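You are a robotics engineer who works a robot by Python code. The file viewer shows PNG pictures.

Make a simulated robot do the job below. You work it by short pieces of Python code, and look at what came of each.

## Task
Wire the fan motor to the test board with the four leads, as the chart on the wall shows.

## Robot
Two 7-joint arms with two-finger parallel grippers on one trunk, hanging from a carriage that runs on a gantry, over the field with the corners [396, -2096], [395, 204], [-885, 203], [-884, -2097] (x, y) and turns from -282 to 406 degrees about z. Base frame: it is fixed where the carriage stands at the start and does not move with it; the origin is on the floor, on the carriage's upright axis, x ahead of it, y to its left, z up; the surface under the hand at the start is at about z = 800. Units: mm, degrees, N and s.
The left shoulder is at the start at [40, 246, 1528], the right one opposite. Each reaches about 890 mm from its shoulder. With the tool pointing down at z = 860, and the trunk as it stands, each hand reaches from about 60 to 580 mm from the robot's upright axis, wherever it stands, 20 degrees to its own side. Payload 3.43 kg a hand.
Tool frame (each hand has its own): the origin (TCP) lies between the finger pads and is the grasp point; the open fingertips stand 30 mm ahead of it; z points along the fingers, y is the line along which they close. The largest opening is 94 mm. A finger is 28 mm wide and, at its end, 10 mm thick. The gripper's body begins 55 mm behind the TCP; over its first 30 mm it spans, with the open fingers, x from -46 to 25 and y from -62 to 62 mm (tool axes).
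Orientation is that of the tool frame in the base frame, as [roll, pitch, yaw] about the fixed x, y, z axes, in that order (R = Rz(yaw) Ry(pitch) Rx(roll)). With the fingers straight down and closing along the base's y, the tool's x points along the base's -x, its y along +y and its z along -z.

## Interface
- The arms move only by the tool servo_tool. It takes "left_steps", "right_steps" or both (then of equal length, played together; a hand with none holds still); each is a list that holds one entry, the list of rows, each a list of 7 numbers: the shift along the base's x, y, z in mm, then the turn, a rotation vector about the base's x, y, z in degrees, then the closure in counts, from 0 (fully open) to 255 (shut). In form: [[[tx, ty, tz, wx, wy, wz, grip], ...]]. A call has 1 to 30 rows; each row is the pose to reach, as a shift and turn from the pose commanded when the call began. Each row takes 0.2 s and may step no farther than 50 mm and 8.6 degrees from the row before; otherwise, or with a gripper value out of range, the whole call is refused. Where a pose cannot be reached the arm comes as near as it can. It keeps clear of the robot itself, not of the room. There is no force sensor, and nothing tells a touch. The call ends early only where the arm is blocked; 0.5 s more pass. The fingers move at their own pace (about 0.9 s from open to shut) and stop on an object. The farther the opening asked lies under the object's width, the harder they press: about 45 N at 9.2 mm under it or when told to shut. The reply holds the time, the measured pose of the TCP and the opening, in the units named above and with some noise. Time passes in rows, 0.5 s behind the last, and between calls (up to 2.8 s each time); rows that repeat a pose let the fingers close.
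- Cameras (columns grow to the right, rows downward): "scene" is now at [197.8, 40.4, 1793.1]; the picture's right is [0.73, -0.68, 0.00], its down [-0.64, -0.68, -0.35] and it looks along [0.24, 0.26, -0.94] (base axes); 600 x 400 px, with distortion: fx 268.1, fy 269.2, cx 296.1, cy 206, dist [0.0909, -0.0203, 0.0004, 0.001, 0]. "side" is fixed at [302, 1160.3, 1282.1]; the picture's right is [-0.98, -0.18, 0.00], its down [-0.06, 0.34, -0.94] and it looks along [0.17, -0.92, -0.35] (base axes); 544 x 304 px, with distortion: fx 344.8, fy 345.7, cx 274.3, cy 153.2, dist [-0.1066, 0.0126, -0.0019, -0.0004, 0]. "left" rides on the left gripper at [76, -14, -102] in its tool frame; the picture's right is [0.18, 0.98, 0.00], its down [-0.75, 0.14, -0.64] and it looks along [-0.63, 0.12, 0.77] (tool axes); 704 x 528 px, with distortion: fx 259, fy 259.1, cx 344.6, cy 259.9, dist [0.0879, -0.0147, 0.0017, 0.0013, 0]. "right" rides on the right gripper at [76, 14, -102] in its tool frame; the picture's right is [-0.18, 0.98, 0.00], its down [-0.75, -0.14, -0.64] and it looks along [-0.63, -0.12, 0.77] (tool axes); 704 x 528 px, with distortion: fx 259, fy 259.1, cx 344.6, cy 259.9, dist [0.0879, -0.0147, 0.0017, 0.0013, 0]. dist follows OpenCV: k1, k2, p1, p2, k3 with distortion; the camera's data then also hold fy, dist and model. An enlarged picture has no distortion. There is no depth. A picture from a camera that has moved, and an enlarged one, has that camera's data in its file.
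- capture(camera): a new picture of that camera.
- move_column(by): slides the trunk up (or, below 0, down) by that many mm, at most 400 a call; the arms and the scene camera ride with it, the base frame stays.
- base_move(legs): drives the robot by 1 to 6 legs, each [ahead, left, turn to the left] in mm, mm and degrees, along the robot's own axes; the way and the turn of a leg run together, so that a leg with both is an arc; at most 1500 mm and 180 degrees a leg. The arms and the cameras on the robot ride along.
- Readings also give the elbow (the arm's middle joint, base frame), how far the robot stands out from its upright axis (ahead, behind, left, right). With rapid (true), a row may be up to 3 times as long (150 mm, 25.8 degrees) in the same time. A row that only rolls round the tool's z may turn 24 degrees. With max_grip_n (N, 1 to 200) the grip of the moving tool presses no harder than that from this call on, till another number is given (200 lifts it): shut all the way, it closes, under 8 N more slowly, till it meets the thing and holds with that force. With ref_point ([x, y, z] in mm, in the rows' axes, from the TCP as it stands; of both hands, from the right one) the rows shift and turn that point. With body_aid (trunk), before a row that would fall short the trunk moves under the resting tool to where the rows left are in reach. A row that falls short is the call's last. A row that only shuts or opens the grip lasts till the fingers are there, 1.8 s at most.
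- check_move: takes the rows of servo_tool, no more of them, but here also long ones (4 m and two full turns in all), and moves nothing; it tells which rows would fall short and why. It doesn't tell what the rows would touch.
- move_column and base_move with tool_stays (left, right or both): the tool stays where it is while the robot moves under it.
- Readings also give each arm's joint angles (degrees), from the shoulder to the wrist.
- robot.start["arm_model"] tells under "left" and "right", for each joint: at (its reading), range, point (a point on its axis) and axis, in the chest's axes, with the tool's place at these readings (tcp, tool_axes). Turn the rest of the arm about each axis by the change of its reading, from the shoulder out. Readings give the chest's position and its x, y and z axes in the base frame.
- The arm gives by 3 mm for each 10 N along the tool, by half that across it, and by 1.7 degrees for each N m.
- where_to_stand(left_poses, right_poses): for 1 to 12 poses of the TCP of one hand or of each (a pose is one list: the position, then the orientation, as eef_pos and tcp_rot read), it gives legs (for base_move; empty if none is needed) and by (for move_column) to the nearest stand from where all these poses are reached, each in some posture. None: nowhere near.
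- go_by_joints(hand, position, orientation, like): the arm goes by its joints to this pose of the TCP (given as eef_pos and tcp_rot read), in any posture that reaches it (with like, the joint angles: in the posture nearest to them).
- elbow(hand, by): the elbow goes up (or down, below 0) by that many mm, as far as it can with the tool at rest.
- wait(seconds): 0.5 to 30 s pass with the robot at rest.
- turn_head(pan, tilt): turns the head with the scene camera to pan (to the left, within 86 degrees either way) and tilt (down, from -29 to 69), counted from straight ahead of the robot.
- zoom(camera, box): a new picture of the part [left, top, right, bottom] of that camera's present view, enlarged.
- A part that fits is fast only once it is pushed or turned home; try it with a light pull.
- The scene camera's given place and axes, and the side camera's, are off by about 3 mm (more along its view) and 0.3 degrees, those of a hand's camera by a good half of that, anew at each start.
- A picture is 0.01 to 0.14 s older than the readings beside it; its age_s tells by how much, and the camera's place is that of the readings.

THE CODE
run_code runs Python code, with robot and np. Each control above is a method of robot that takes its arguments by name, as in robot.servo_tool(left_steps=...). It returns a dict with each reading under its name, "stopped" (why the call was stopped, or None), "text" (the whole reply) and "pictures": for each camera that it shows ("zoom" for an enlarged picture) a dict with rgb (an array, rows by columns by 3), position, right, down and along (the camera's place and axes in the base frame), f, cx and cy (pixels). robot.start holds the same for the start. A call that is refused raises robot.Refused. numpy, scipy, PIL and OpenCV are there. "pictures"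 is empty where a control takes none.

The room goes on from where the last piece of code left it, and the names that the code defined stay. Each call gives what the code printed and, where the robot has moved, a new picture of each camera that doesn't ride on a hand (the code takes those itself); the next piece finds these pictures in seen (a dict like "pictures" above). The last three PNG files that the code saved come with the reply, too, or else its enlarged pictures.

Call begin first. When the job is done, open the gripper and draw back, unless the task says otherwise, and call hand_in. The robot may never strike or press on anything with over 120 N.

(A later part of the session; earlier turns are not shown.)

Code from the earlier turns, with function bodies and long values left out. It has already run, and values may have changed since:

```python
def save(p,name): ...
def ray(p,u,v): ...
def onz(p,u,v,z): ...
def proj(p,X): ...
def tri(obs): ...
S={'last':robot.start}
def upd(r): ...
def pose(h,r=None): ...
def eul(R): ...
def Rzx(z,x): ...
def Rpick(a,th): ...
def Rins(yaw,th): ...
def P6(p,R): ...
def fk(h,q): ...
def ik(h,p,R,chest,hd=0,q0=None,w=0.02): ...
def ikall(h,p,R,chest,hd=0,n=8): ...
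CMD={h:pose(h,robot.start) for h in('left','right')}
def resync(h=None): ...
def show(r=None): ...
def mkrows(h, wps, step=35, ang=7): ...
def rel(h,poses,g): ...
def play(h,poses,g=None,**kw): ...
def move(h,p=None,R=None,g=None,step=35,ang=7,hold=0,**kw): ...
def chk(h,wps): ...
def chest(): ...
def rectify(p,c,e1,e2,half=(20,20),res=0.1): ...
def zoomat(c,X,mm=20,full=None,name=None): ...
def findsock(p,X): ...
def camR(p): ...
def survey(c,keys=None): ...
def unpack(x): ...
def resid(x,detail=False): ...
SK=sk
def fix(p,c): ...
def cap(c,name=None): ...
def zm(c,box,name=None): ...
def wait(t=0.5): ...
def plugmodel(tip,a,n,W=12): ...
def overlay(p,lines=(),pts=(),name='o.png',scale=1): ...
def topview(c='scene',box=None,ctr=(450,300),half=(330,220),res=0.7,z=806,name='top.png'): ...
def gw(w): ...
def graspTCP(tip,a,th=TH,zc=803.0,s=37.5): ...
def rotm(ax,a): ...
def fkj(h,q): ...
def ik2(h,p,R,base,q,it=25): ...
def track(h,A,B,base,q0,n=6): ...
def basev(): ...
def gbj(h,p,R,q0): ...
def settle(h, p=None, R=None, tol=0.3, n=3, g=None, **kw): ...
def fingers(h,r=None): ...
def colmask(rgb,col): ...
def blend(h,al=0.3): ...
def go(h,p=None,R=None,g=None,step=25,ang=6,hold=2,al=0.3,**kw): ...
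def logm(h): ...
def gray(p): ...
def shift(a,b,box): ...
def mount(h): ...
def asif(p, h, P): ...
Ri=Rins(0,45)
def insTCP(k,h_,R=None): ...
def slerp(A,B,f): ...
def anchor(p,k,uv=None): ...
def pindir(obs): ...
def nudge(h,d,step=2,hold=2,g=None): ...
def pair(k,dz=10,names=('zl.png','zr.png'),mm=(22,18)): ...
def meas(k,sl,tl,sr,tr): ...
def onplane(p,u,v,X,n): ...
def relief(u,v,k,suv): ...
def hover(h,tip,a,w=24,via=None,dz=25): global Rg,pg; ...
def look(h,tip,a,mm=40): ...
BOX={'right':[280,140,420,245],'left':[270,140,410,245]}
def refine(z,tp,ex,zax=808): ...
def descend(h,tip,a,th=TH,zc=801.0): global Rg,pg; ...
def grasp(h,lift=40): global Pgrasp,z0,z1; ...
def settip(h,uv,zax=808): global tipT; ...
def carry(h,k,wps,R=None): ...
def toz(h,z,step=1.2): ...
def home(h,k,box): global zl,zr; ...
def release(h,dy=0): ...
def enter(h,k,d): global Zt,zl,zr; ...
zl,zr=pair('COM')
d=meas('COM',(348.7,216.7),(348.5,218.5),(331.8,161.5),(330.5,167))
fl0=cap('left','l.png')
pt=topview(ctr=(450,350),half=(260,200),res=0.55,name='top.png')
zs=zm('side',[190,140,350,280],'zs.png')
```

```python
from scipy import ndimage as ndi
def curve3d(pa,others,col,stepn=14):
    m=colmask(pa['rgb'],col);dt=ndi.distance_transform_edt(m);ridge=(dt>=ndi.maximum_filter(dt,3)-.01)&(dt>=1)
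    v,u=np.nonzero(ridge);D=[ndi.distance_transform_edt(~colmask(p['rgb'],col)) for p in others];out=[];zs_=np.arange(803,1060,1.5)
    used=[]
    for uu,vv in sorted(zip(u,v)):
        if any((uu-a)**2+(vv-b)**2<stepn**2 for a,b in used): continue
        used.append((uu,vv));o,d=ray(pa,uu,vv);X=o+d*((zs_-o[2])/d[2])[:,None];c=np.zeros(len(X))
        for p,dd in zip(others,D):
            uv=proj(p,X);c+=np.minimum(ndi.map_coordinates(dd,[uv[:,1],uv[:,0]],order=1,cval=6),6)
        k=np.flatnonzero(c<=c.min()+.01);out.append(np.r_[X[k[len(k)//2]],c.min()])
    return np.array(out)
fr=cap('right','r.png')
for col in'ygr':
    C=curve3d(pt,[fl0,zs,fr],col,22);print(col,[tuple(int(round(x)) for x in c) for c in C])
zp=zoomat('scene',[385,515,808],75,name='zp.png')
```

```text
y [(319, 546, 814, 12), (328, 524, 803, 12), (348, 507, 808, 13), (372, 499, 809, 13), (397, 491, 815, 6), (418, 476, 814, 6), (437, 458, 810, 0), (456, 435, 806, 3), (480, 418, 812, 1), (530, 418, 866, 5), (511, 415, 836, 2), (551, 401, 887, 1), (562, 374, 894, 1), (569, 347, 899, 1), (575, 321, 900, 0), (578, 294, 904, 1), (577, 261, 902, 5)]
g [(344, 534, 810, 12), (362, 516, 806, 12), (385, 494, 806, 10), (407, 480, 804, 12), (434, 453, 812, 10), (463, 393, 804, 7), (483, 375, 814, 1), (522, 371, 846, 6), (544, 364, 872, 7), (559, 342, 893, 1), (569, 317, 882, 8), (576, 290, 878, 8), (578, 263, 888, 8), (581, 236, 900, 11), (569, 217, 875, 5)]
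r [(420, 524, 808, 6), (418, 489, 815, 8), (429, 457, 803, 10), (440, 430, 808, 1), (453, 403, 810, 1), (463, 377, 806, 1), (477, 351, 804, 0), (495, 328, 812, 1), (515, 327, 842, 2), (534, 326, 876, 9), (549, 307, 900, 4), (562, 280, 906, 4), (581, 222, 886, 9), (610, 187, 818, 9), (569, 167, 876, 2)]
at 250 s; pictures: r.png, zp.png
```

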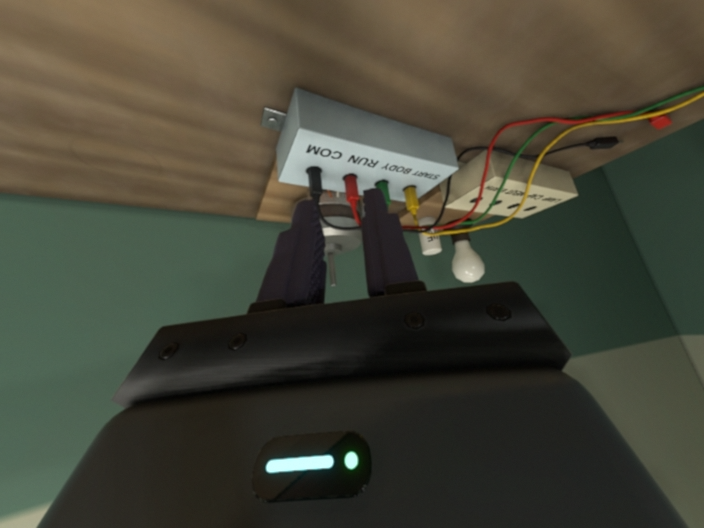

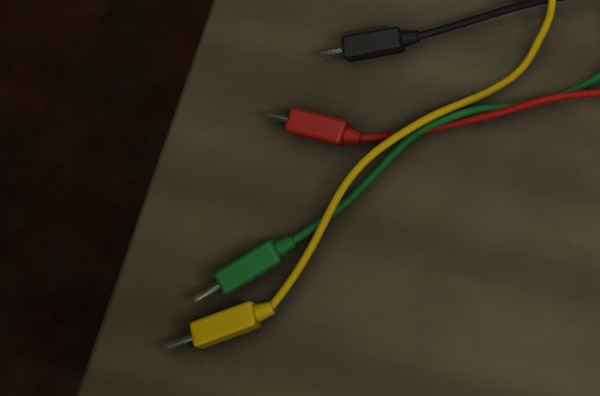

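```python
LP={}
for k,(tp,ex) in {'y':((166,346),(273,308)),'g':((195,299),(295,241)),'r':((267,115),(359,137)),'k':((318,53),(419,37))}.items():
    LP[k]=refine(zp,tp,ex);print(k,LP[k][1],np.degrees(np.arctan2(LP[k][1][1],LP[k][1][0])))
dest={'y':'CAP','g':'EARTH','r':'LAMP','k':'NEUT'}
for bx in(55,110):
  for by in(60,130,195):
   for bz in(1500,1550):
    for hd in(0,15):
        base=[bx,by,bz,hd];q0=[20,20,-40,80,0,-50,30];o=[]
        for k in'ygrk':
            p,R=graspTCP(*LP[k]);o.append(track('left',(insTCP(dest[k],0),Ri),(p+[0,0,20],R),base,q0))
        ob=ik2('right',[480,230,1000],Rins(55,35),base,[10,20,-50,90,0,-40,30])
        print(base,[round(a[0]) for a in o],o[1][2].round(0),o[3][2].round(0),'obs',round(ob[2]))
```

```text
tip [308.7  554.98 808.  ] exit [333.73 510.49 808.  ] len 51.05500345215483
y [-0.49  0.87  0.  ] 119.36860184117302
tip [331.07 548.58 808.  ] exit [364.82 509.79 808.  ] len 51.41511623146595
g [-0.66  0.75  0.  ] 131.02157611223578
tip [419.94 542.61 808.  ] exit [417.65 494.04 808.  ] len 48.62152868929582
r [0.05 1.   0.  ] 87.2998818519445
tip [454.07 527.1  808.  ] exit [470.87 478.91 808.  ] len 51.03433606669187
k [-0.33  0.94  0.  ] 109.21981159144411
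[55, 60, 1500, 0] [2, 0, 29, 12] [ 38.  26. -74.  32. -81. -48.  54.] [ 36.  20. -57.  30. -54. -72.  10.] obs 26
[55, 60, 1500, 15] [6, 5, 32, -98] [ 38.  11. -51.  22. -54. -78.  13.] [ 42.  -5. -56.   4.   0. -69. -47.] obs 39
[55, 60, 1550, 0] [16, 12, 43, 11] [ 30.  20. -48.  20. -52. -67.  19.] [ 32.   9. -46.  13.  -2. -68. -40.] obs 24
[55, 60, 1550, 15] [25, -77, 33, -80] [ 28.   8. -43.  25.   0. -81. -36.] [ 34.   3. -58.  22.   0. -75. -45.] obs 38
[55, 130, 1500, 0] [-100, -100, 23, 7] [ 39.  19. -79.  33. -84. -45.  65.] [ 33.  14. -50.  34. -52. -82.   9.] obs 36
[55, 130, 1500, 15] [-100, 2, 30, -94] [ 31.   8. -42.  33. -52. -91.  14.] [ 40.  -9. -58.   8.   0. -74. -43.] obs 44
[55, 130, 1550, 0] [10, 9, 40, 15] [ 26.  16. -41.  27. -55. -77.  24.] [ 32.   5. -49.  17.  -6. -74. -32.] obs 35
[55, 130, 1550, 15] [24, 8, 31, -79] [ 33.  -3. -45.  10.  -0. -77. -30.] [ 33.  -2. -60.  23.   0. -79. -41.] obs 48
[55, 195, 1500, 0] [-100, 10, 22, 21] [  10.   12.  -18.   57.  -48. -105.   13.] [ 30.   9. -46.  36. -42. -90.   2.] obs 45
[55, 195, 1500, 15] [10, 15, 30, -85] [ 26.   3. -39.  38. -44. -98.  10.] [ 35.  -8. -60.  21.  -0. -85. -39.] obs 38
[55, 195, 1550, 0] [14, 20, 35, -97] [ 20.  11. -33.  36. -44. -89.  16.] [ 35.  -5. -50.   5.   0. -72. -34.] obs 44
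[55, 195, 1550, 15] [28, 8, 24, -84] [ 32.  -8. -47.  10.  -0. -80. -26.] [ 32.  -7. -62.  22.   0. -82. -37.] obs 46
[110, 60, 1500, 0] [-100, 0, 30, 5] [ 35.  34. -81.  50. -84. -42.  69.] [ 34.  25. -66.  42. -73. -68.  34.] obs 28
[110, 60, 1500, 15] [1, -100, 32, 15] [ 39.  15. -72.  29. -78. -60.  46.] [ 36.  11. -63.  34. -43. -78.  -3.] obs 40
[110, 60, 1550, 0] [16, 9, 42, 24] [ 27.  26. -63.  32. -69. -56.  45.] [ 28.  21. -58.  33. -42. -71.   4.] obs 27
[110, 60, 1550, 15] [21, 16, 45, -93] [ 29.  13. -52.  26. -42. -75.   7.] [ 35.  -2. -58.   9.   0. -67. -42.] obs 39
[110, 130, 1500, 0] [-100, -100, 23, -100] [ 42.  26. -99.  53. -84. -30.  83.] [ 29.  18. -51.  42. -73. -83.  33.] obs 39
[110, 130, 1500, 15] [-100, 3, 29, 18] [  17.   13.  -32.   53.  -53. -100.   14.] [ 33.   6. -60.  37. -40. -86.  -3.] obs 37
[110, 130, 1550, 0] [7, 2, 35, 23] [ 22.  20. -49.  36. -72. -71.  47.] [ 26.  15. -54.  36. -40. -79.   4.] obs 38
[110, 130, 1550, 15] [20, 18, 39, -95] [ 25.  10. -47.  34. -41. -84.   9.] [ 34.  -8. -60.   7.   0. -70. -38.] obs 46
[110, 195, 1500, 0] [-100, 7, 20, 16] [  -1.   13.  -16.   70.  -44. -108.   11.] [ 19.  14. -40.  54. -46. -98.   6.] obs 40
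[110, 195, 1500, 15] [11, 10, 24, 22] [  14.    9.  -35.   57.  -42. -105.    9.] [ 32.   0. -60.  35. -36. -90.  -4.] obs 31
[110, 195, 1550, 0] [13, 20, 30, 29] [  8.  14. -28.  52. -46. -95.  19.] [ 26.   9. -53.  34. -35. -84.   2.] obs 47
[110, 195, 1550, 15] [24, 23, 33, -97] [ 22.   5. -47.  36. -38. -89.  10.] [ 33. -14. -62.   5.   0. -73. -34.] obs 39
at 250 s; pictures: none, as the robot has not moved
```

```python
r=upd(robot.move_column(by=48));resync()
r=upd(robot.base_move(legs=[[55,0,5]]));resync();show()
go('right',[450,100,1020],Rins(35,35))
go('left',[460,560,1010],Ri);logm('left');show()
tipY,aY=LP['y'];Rg=Rpick(aY,45)
z=hover('left',tipY,aY,w=17,via=[([400,520,975],slerp(Rg,Ri,.55))]);show()
```

```text
t 252.6 stopped None base [112.7, 195.9, 5.3] chest [110.9, 196.3, 1546.6]
  left [414.1, 691.3, 1109.3] [-179.8, 35.0, 155.2] w 94.1 q [19.7, 96.0, -73.0, 111.2, -4.8, 1.8, 67.7]
  right [513.4, 118.2, 1028.0] [179.8, 34.8, -140.2] w 25.8 q [-6.6, 29.6, -31.3, 109.1, -24.0, -47.8, 32.7]
t 255.6 stopped None base [112.9, 195.9, 5.3] chest [111.0, 196.6, 1546.6]
  left [460.5, 559.5, 1008.8] [-179.7, 44.9, -179.7] w 94.1 q [12.1, 66.5, -76.8, 107.4, 24.0, -32.1, 66.3]
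  right [449.8, 98.5, 1019.8] [179.9, 35.1, -145.2] w 25.8 q [-17.6, 34.4, -35.4, 116.2, -5.4, -47.1, 25.8]
every row is in reach
t 261.3 stopped None base [112.9, 195.9, 5.3] chest [111.0, 196.4, 1546.3]
  left [333.1, 512.8, 857.0] [-179.7, -45.2, 119.3] w 17.1 q [39.2, 8.5, -111.1, 41.5, -80.7, -32.0, 78.8]
  right [449.9, 98.1, 1019.9] [179.9, 35.1, -145.2] w 25.8 q [-17.6, 34.5, -35.4, 116.3, -5.5, -47.1, 25.8]
at 261 s; pictures: scene, side, f.png, z.png
```

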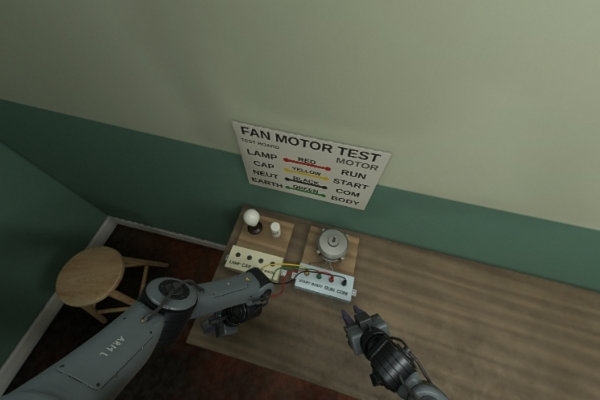

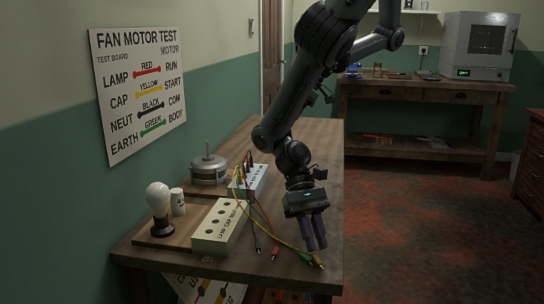

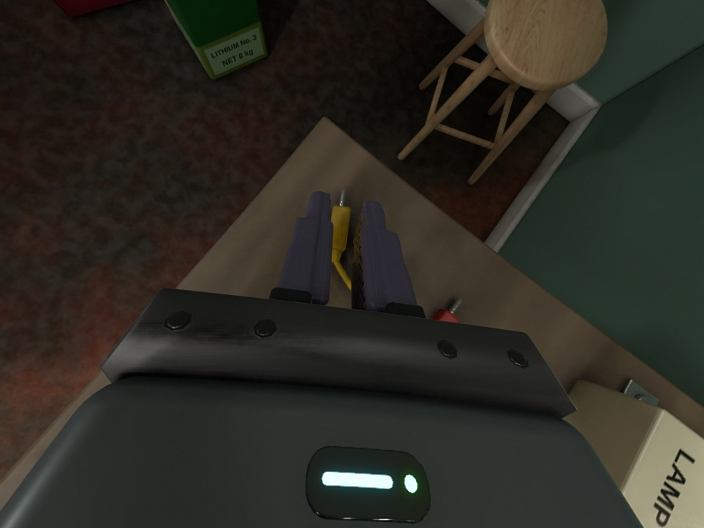

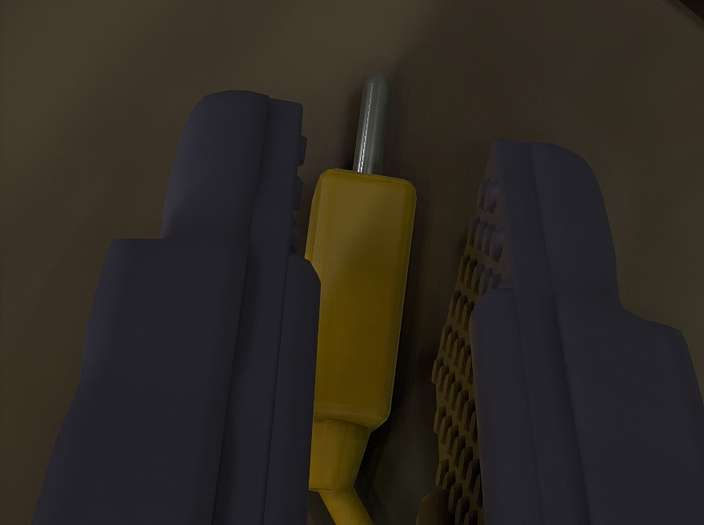

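```python
tipY,aY=refine(z,(379,72),(331,489));print(aY)
overlay(z,plugmodel(tipY,aY,[0,0,1])+plugmodel(*LP['g'],[0,0,1]),name='o.png')
pg,Rg=graspTCP(tipY,aY,zc=801.0)
go('left',pg+[0,0,18],Rg,step=4);logm('left');go('left',pg+[0,0,11],Rg,step=4);logm('left')
zs=zoomat('side',tipY-aY*30,30,name='zs.png');zm('left',BOX['left'],'z.png');show()
```

```text
tip [309.   554.06 808.  ] exit [335.24 509.69 808.  ] len 51.55722759982297
[-0.51  0.86  0.  ]
t 263.0 stopped None base [112.9, 195.9, 5.3] chest [111.0, 196.3, 1546.3]
  left [333.5, 512.2, 843.0] [-179.9, -45.3, 120.2] w 17.1 q [37.5, 5.6, -111.5, 34.1, -77.7, -30.4, 75.0]
  right [449.8, 98.0, 1019.8] [179.9, 35.1, -145.2] w 25.8 q [-17.6, 34.5, -35.4, 116.3, -5.5, -47.1, 25.8]
at 263 s; pictures: scene, side, o.png, zs.png, z.png
```

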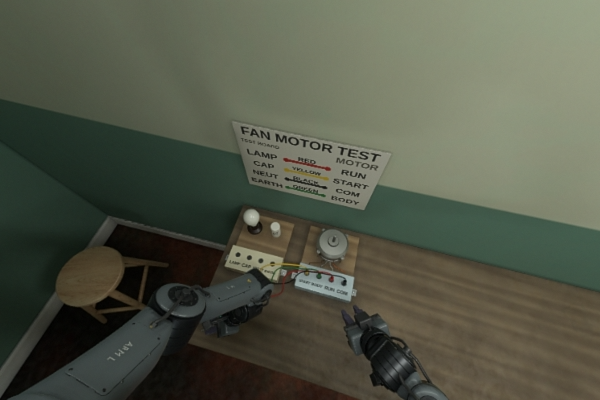

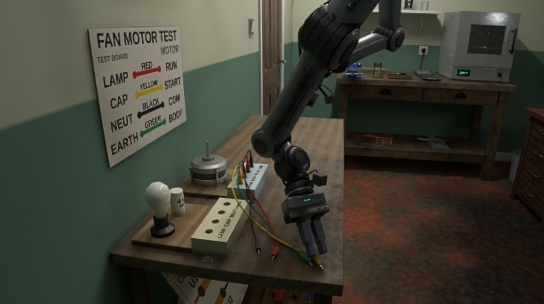

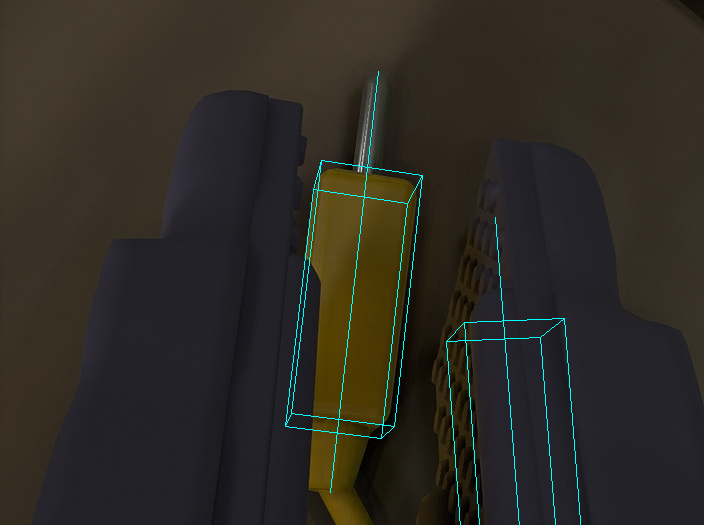

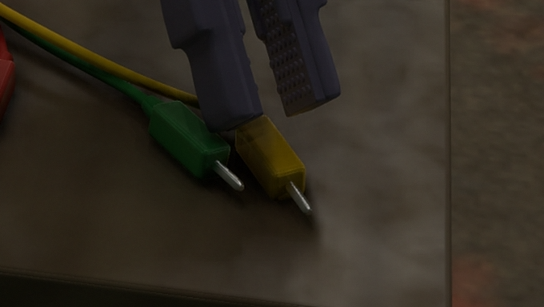

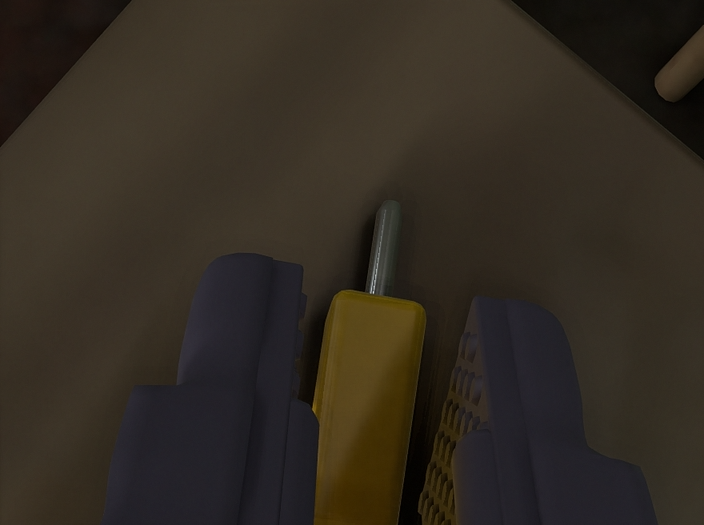

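```python
zz=asif(zm('left',BOX['left']),'left',CMD['left']);t=onz(zz,390,199,808);print(t)
tipY=(tipY+t)/2;lat=np.array([aY[1],-aY[0],0]);print(lat)
pw,_=graspTCP(tipY,aY,zc=807.0,s=53);pw=pw-4*lat
go('left',CMD['left'][0]+[0,0,4],al=0.2);go('left',pw+[0,0,9],Rg,step=4,al=0.2);go('left',pw,Rg,step=2,al=0)
zs=zoomat('side',tipY-aY*30,30,name='zs0.png');print(S['last']['left_eef_pos'],CMD['left'][0])
```

```text
[309.67 553.23 808.  ]
[0.86 0.51 0.  ]
[338.3, 496.5, 837.8] [338.63 496.25 838.11]
at 267 s; pictures: scene, side, zs0.png
```

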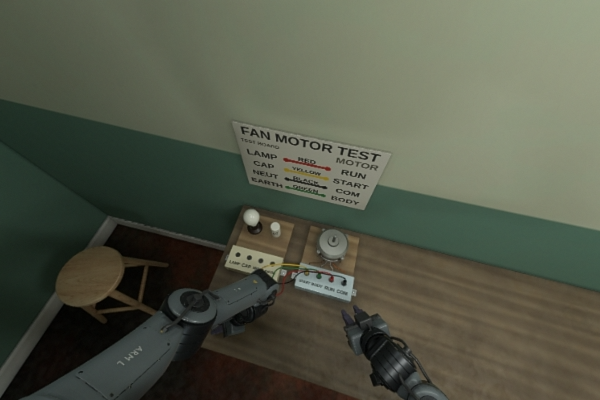

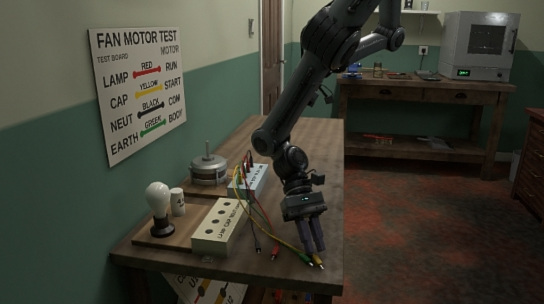

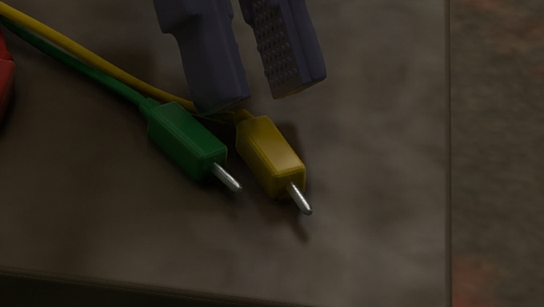

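```python
go('left',pw-[0,0,1],Rg,step=1,al=0)
for w_,c_ in((22,1.5),(27,3.5),(32,5)):
    go('left',pw-[0,0,1]+lat*c_,Rg,g=gw(w_),step=1,al=0,hold=3)
zs=zoomat('side',tipY-aY*30,30,name='zs0.png');zm('left',[270,160,430,280],'z.png')
```

```text
at 272 s; pictures: scene, side, zs0.png, z.png
```

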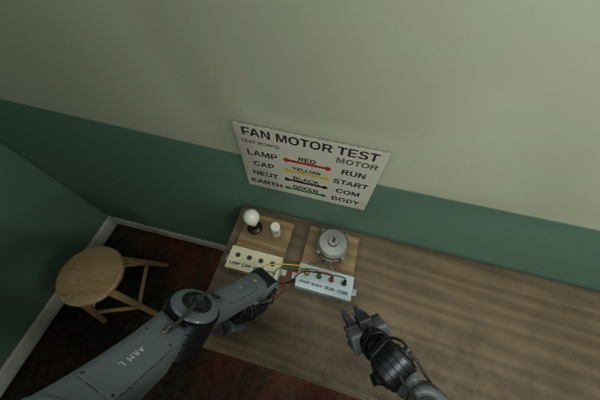

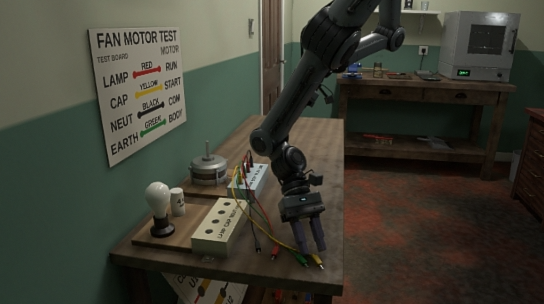

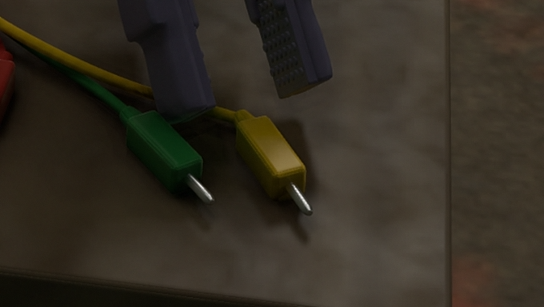

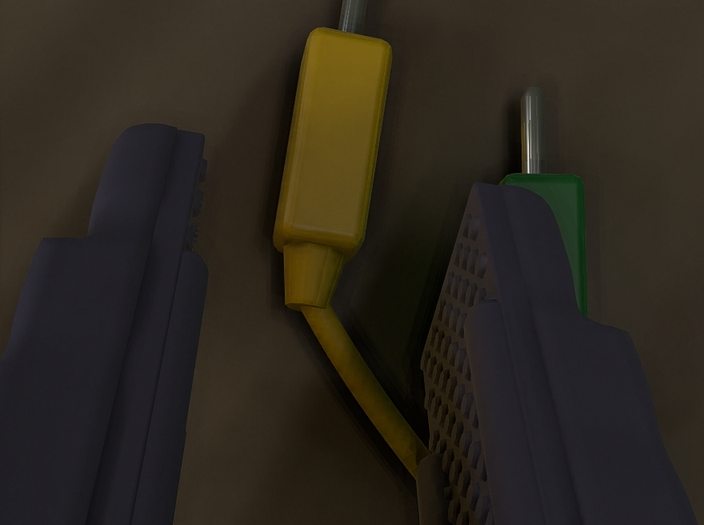

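```python
nudge('left',[0,0,14],step=4)
pg,Rg=graspTCP(tipY,aY,zc=801.0)
go('left',pg+[0,0,20],Rg,g=gw(20),step=4,hold=4);logm('left')
descend('left',tipY,aY)
zs=zoomat('side',tipY-aY*30,30,name='zs0.png')
```

```text
at [335.4, 511.9, 832.3] [334.18 511.63 832.11]
at 278 s; pictures: scene, side, zpre.png, zs0.png
```

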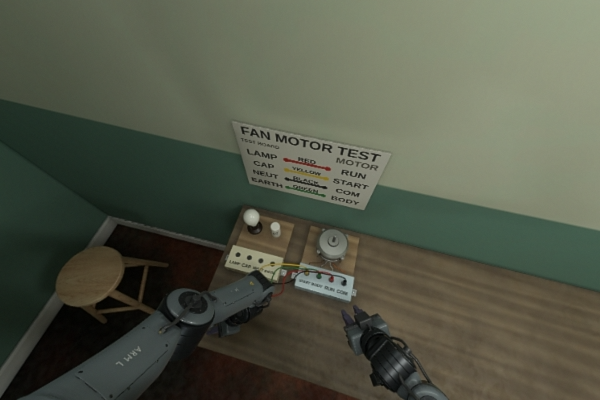

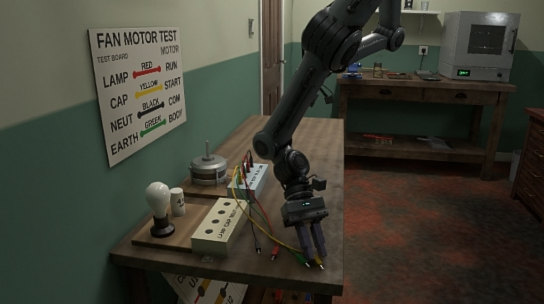

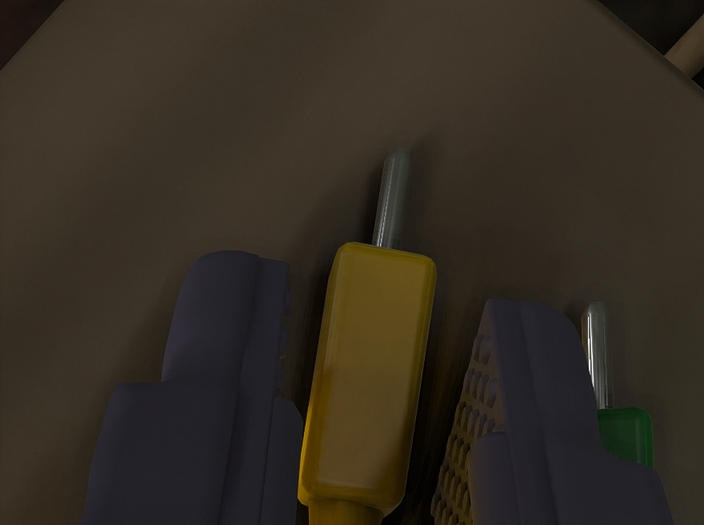

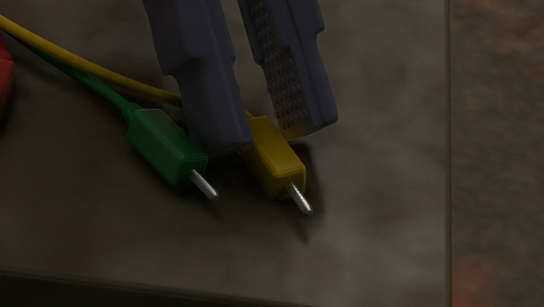

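```python
nudge('left',aY*1.5);grasp('left',35);show()
```

```text
width 10.7
t 283.3 stopped None base [112.9, 195.9, 5.3] chest [111.0, 196.2, 1546.4]
  left [332.4, 511.8, 868.6] [179.9, -44.9, 120.5] w 10.7 q [40.9, 10.5, -111.7, 46.6, -82.5, -30.8, 82.8]
  right [449.9, 97.8, 1019.8] [179.9, 35.1, -145.2] w 25.8 q [-17.6, 34.5, -35.4, 116.3, -5.5, -47.1, 25.8]
at 283 s; pictures: scene, side, z0.png, z1.png
```

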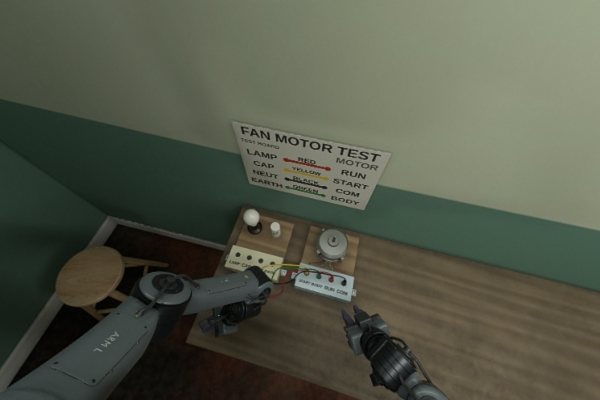

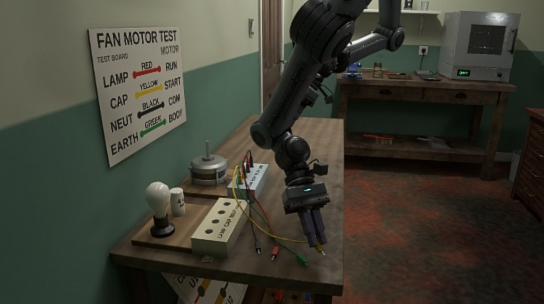

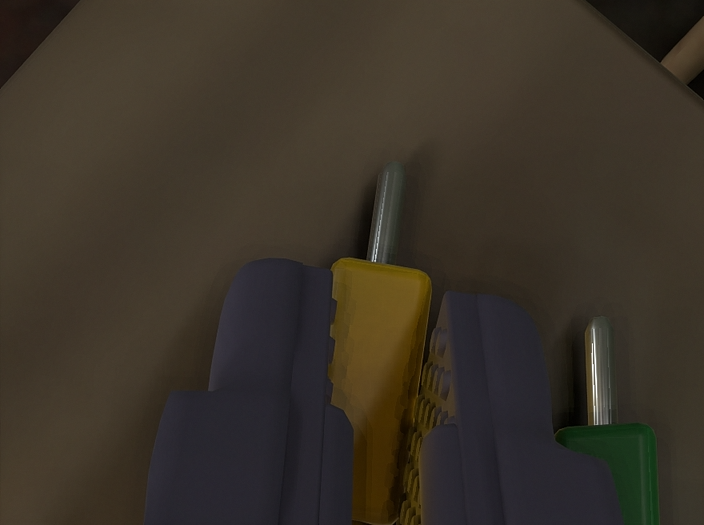

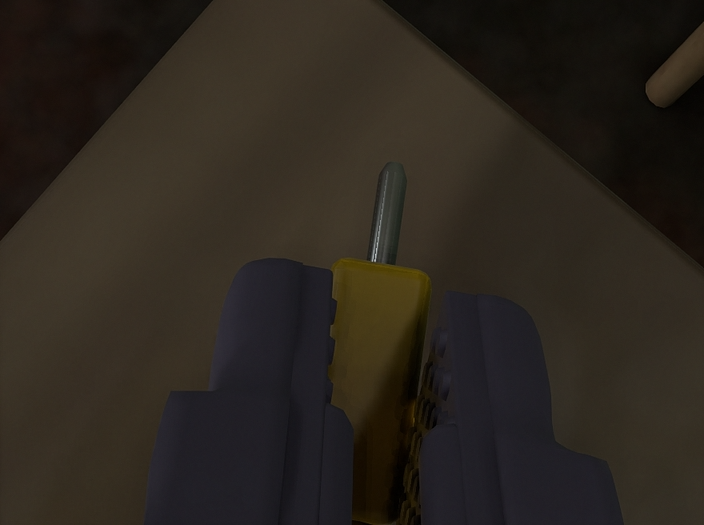

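```python
settip('left',(394,162));R0=CMD['left'][1]
wps=[([345,505,893],slerp(R0,Ri,.2)),([395,495,930],slerp(R0,Ri,.6)),([460,490,945],Ri)]
t=chk('left',mkrows('left',wps,45,12));print(t)
if 'every row' in t: play('left',mkrows('left',wps,15,5));blend('left',.5);logm('left')
show();topview(ctr=(480,350),half=(260,200),res=0.55,name='top.png');cap('right','r.png')
None
```

```text
tip in tool [16.26 -0.88 50.36]
every row is in reach
t 288.3 stopped None base [112.9, 195.9, 5.3] chest [111.0, 196.1, 1546.3]
  left [459.3, 492.4, 943.6] [-179.7, 45.2, -179.7] w 10.7 q [39.2, 49.2, -119.4, 94.8, 38.9, -40.6, 78.1]
  right [449.7, 98.0, 1019.8] [179.9, 35.1, -145.2] w 25.8 q [-17.5, 34.4, -35.5, 116.1, -5.4, -47.0, 25.8]
at 288 s; pictures: scene, side, top.png, r.png
```

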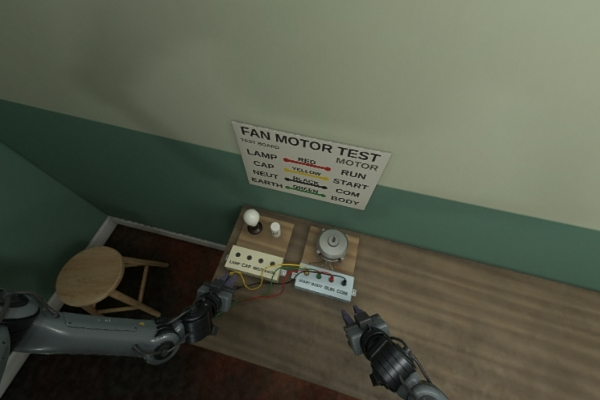

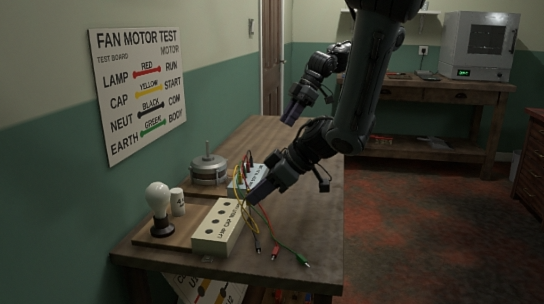

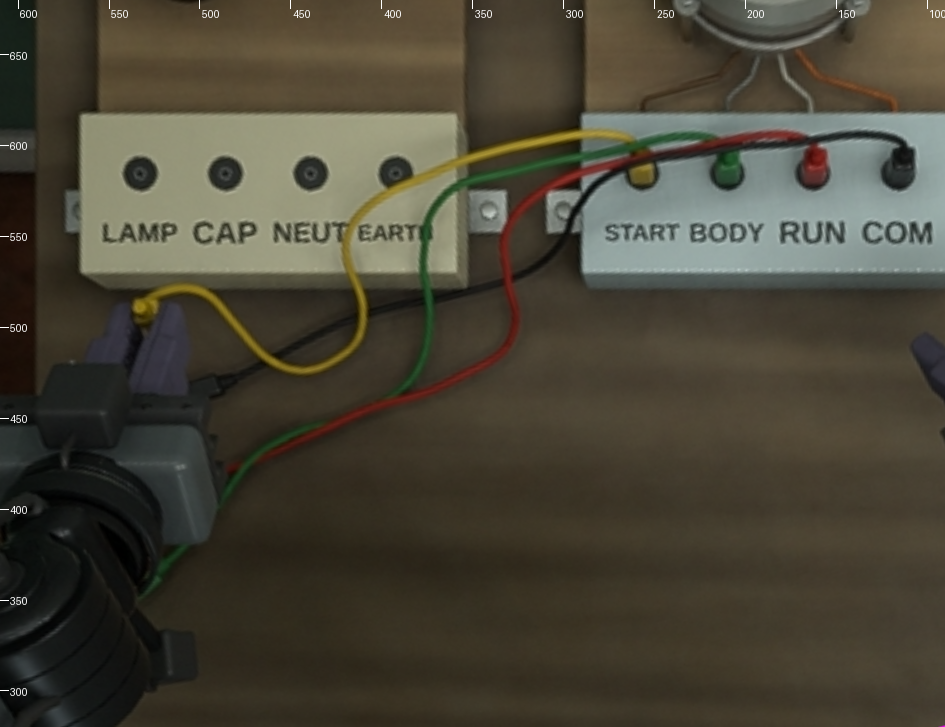

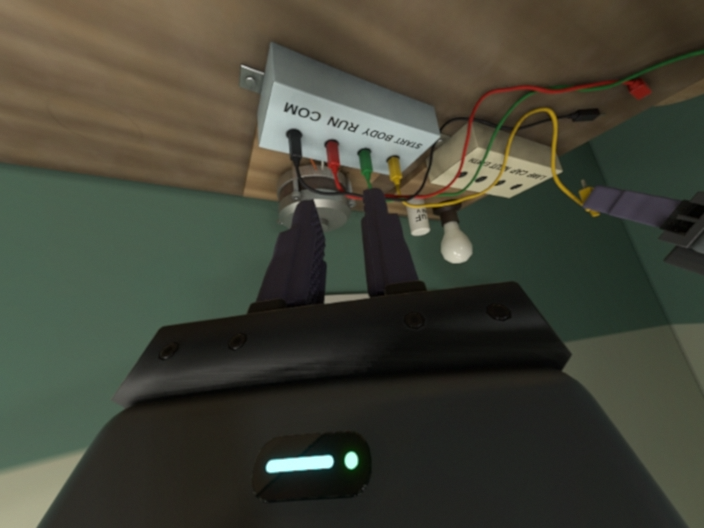

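```python
ok=carry('left','CAP',[([510,482,938],Ri)]);show()
def pair(k,dz=10,names=('zl.png','zr.png'),mm=(18,16),oc='side'):
    a=zoomat('left',SK[k]+[0,0,dz],mm[0],None,names[0]);b=zoomat(oc,SK[k]+[0,0,dz],mm[1],None,names[1]);return a,b
zl,zr=pair('CAP');al_,ar_=anchor(zl,'CAP'),anchor(zr,'CAP');print(al_ and al_['suv'],ar_ and ar_['suv'])
topview(ctr=(480,350),half=(260,200),res=0.55,name='top.png');None
```

```text
every row is in reach
t 292.0 stopped None base [112.9, 195.9, 5.3] chest [111.1, 196.1, 1545.8]
  left [550.9, 474.7, 900.8] [179.4, 44.9, 179.7] w 10.7 q [40.3, 37.8, -112.2, 75.7, 23.3, -35.8, 89.2]
  right [449.9, 98.0, 1019.8] [179.9, 35.1, -145.2] w 25.8 q [-17.6, 34.4, -35.4, 116.2, -5.4, -47.0, 25.8]
None None
at 292 s; pictures: scene, side, zl.png, zr.png, top.png
```

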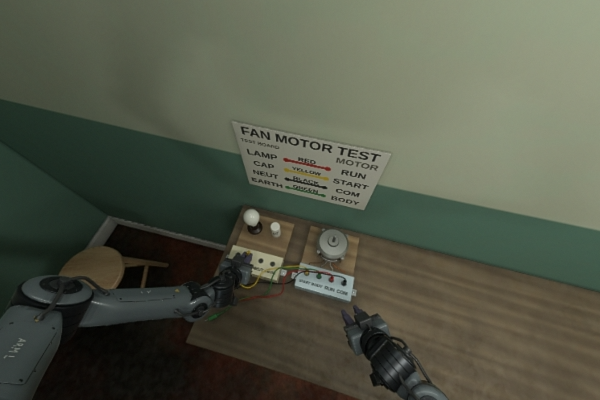

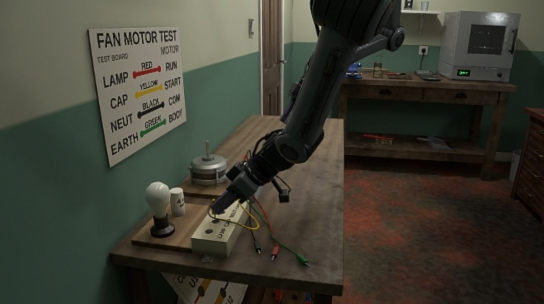

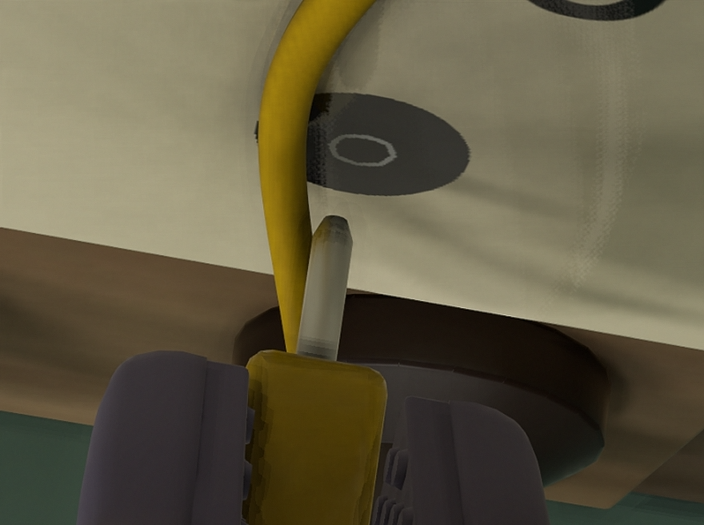

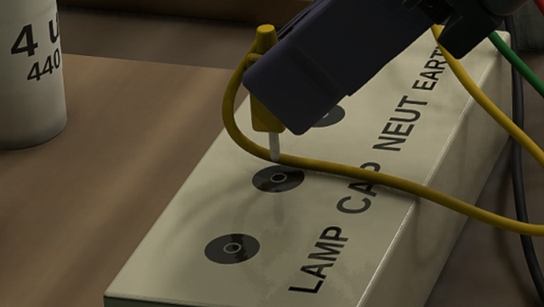

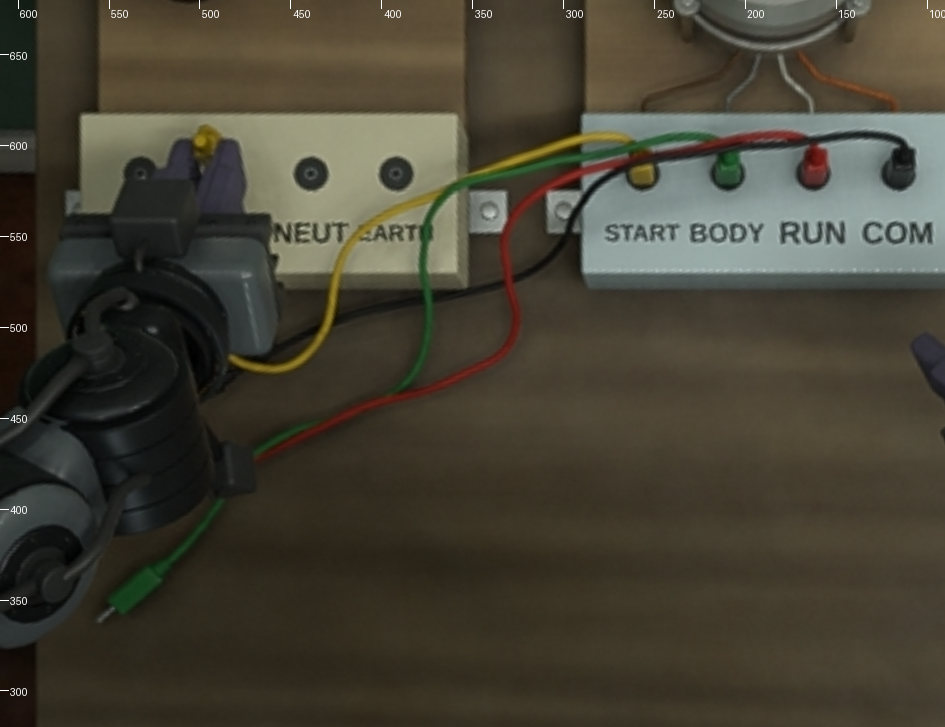

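```python
d=meas('CAP',(363,147.5),(334,217),(278,178),(275,162))
pC=CMD['left'][0]-d   # tool place with the pin tip at the hole's mouth
go('left',pC+[0,0,2.0],step=2,al=0)
go('left',pC+[-4,-30,2.0],step=3,al=0)
zs0=zoomat('side',SK['CAP']+[0,0,10],30,name='zs0.png')
go('left',pC+[0,0,5],step=3,al=0)
zl,zr=pair('CAP')
```

```text
tip-sock [ 1.36 -1.47  5.66] [0.2, 0.2]
at 299 s; pictures: scene, side, zs0.png, zl.png, zr.png
```

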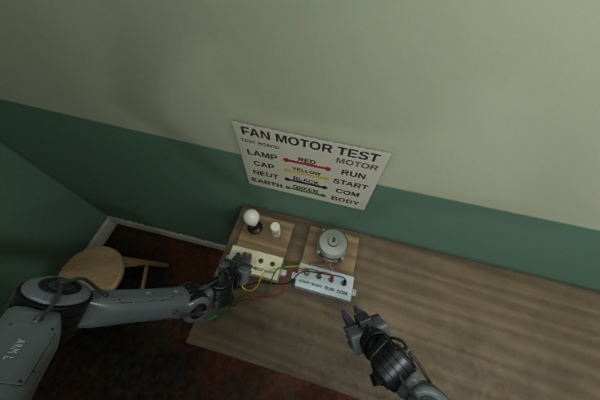

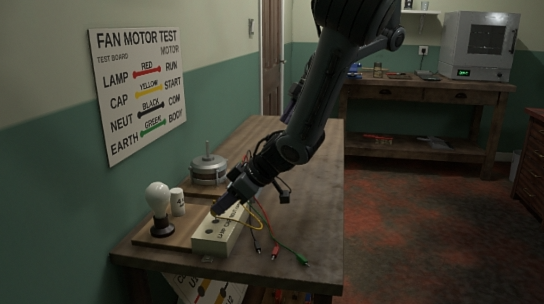

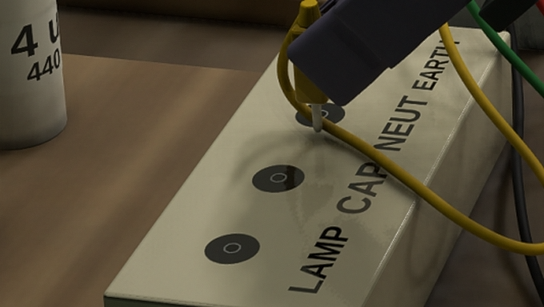

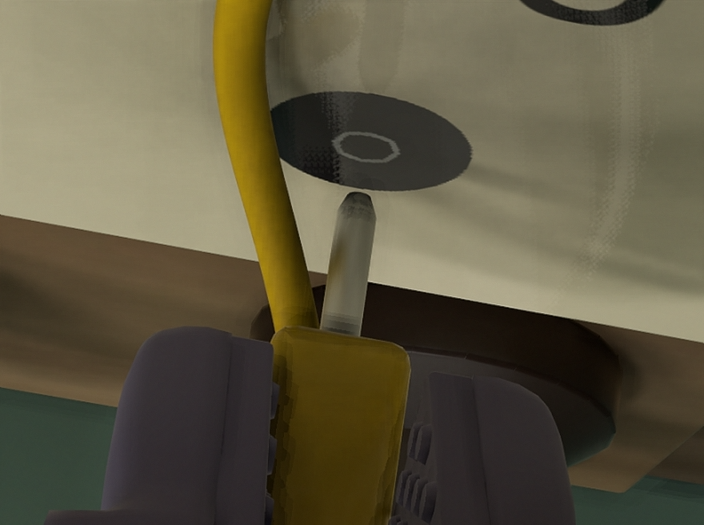

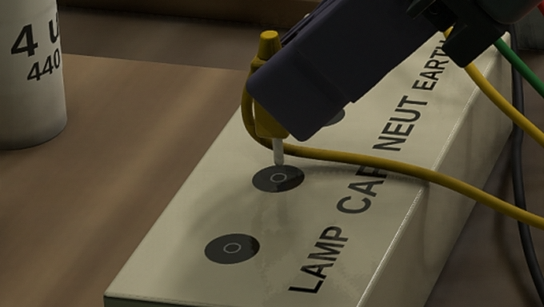

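```python
tipT=Ri.T@(SK['CAP']-pC);print(tipT)
Ry=Rins(-75,45)
wps=[(insTCP('CAP',5,Rins(y_,45)),Rins(y_,45)) for y_ in range(-5,-76,-5)]
print(chk('left',wps+[(insTCP('CAP',-20,Ry),Ry)]))
print(chk('right',mkrows('right',[([430,330,995],Rins(42,35))],45,12)))
zt=zoomat('scene',[640,470,860],90,name='zt.png')
lamp=tri([(zt,*proj(zt,[680,505,900])[0])]) if False else None
zs=zm('side',[130,165,230,250],'zs.png')
```

```text
[16.41 -1.4  52.02]
every row is in reach
every row is in reach
at 299 s; pictures: scene, side, zt.png, zs.png
```

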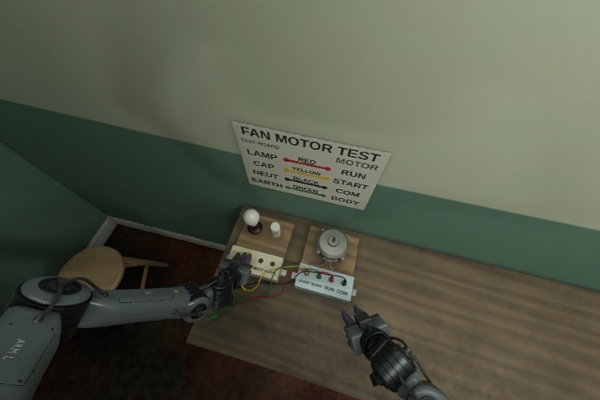

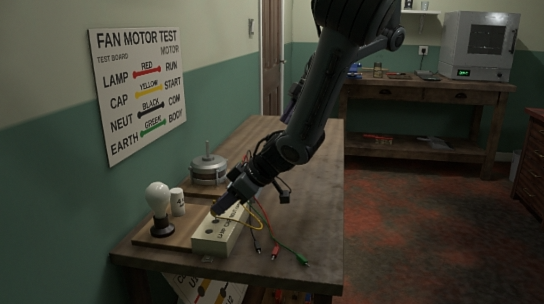

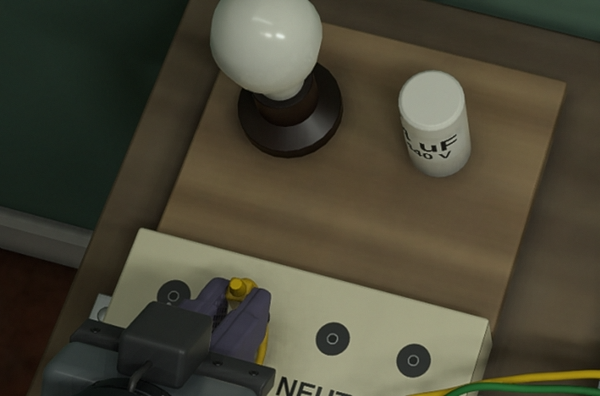

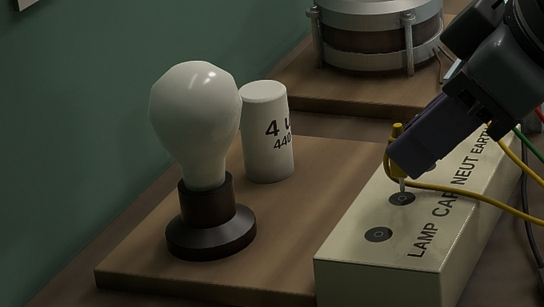

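```python
lamp,e=tri([(zt,266,38),(zs,195,106)]);print('bulb',lamp,e,'r',46/zs['f']*np.linalg.norm(lamp-zs['position']))
print('cap top',tri([(zt,432,98),(zs,262,91)]))
if lamp[0]>680:
    play('left',wps);blend('left',.3);logm('left')
    go('right',[430,330,995],Rins(42,35));logm('right');show()
    zl,zr=pair('CAP',oc='right',mm=(18,25));cap('right','r.png')
```

```text
bulb [702.86 501.77 918.38] [0.8, 0.8] r 32.39672524351777
cap top (array([703.8 , 411.73, 886.26]), [0.9, 0.9])
t 304.5 stopped None base [112.9, 195.8, 5.3] chest [112.2, 196.0, 1546.2]
  left [568.3, 499.6, 900.4] [180.0, 45.1, 105.1] w 10.7 q [50.7, 29.8, -128.3, 39.1, 13.6, 42.9, 59.4]
  right [430.7, 331.6, 994.0] [-179.9, 34.9, -138.0] w 25.8 q [-1.2, 6.1, -60.9, 91.6, 19.7, -51.7, 5.7]
at 305 s; pictures: scene, side, zl.png, zr.png, r.png
```

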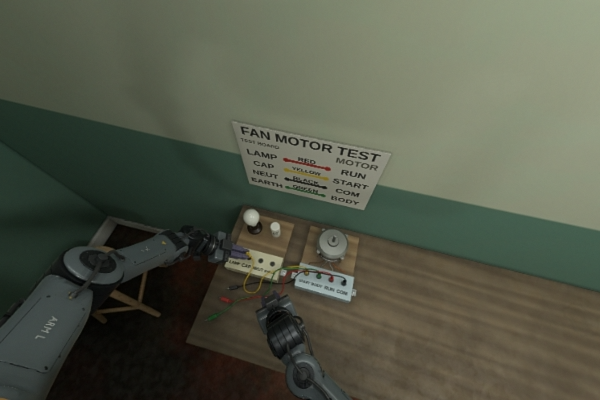

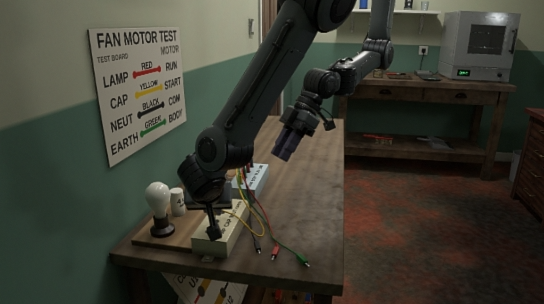

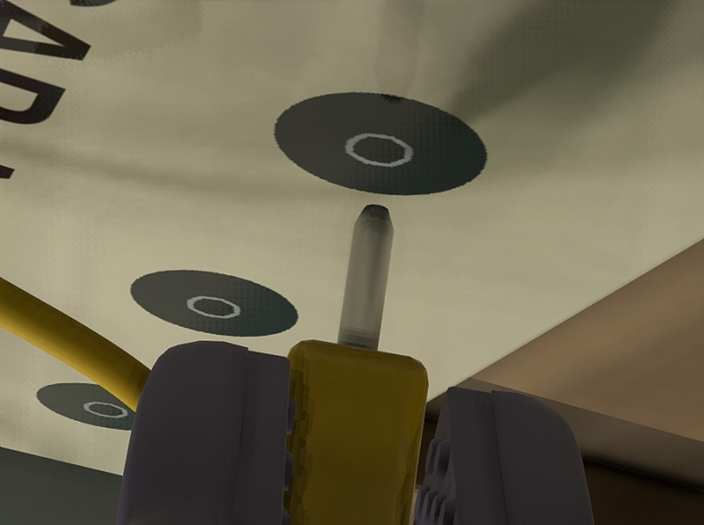

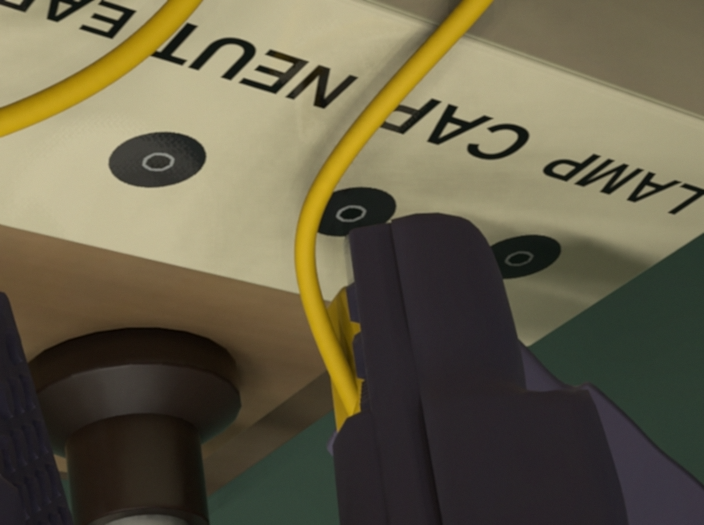

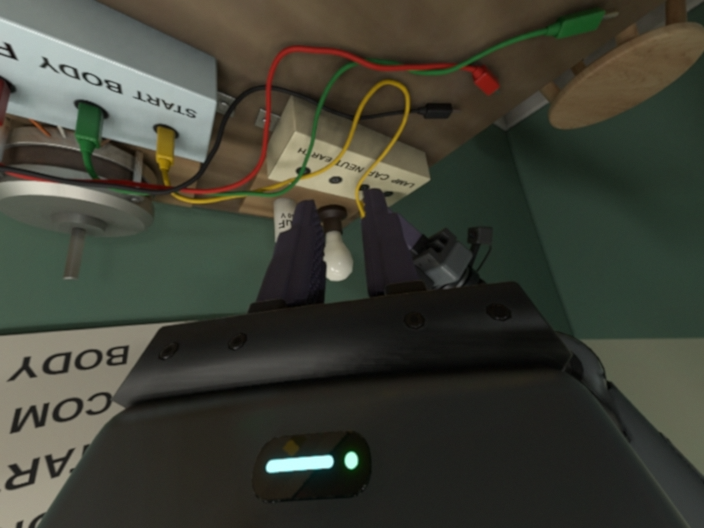

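```python
go('right',g=0,al=0,hold=4)
zl,zr=pair('CAP',oc='right',mm=(18,22));al_,ar_=anchor(zl,'CAP'),anchor(zr,'CAP');print(al_ and al_['suv'],ar_ and ar_['suv'])
```

```text
None None
at 307 s; pictures: scene, side, zl.png, zr.png
```

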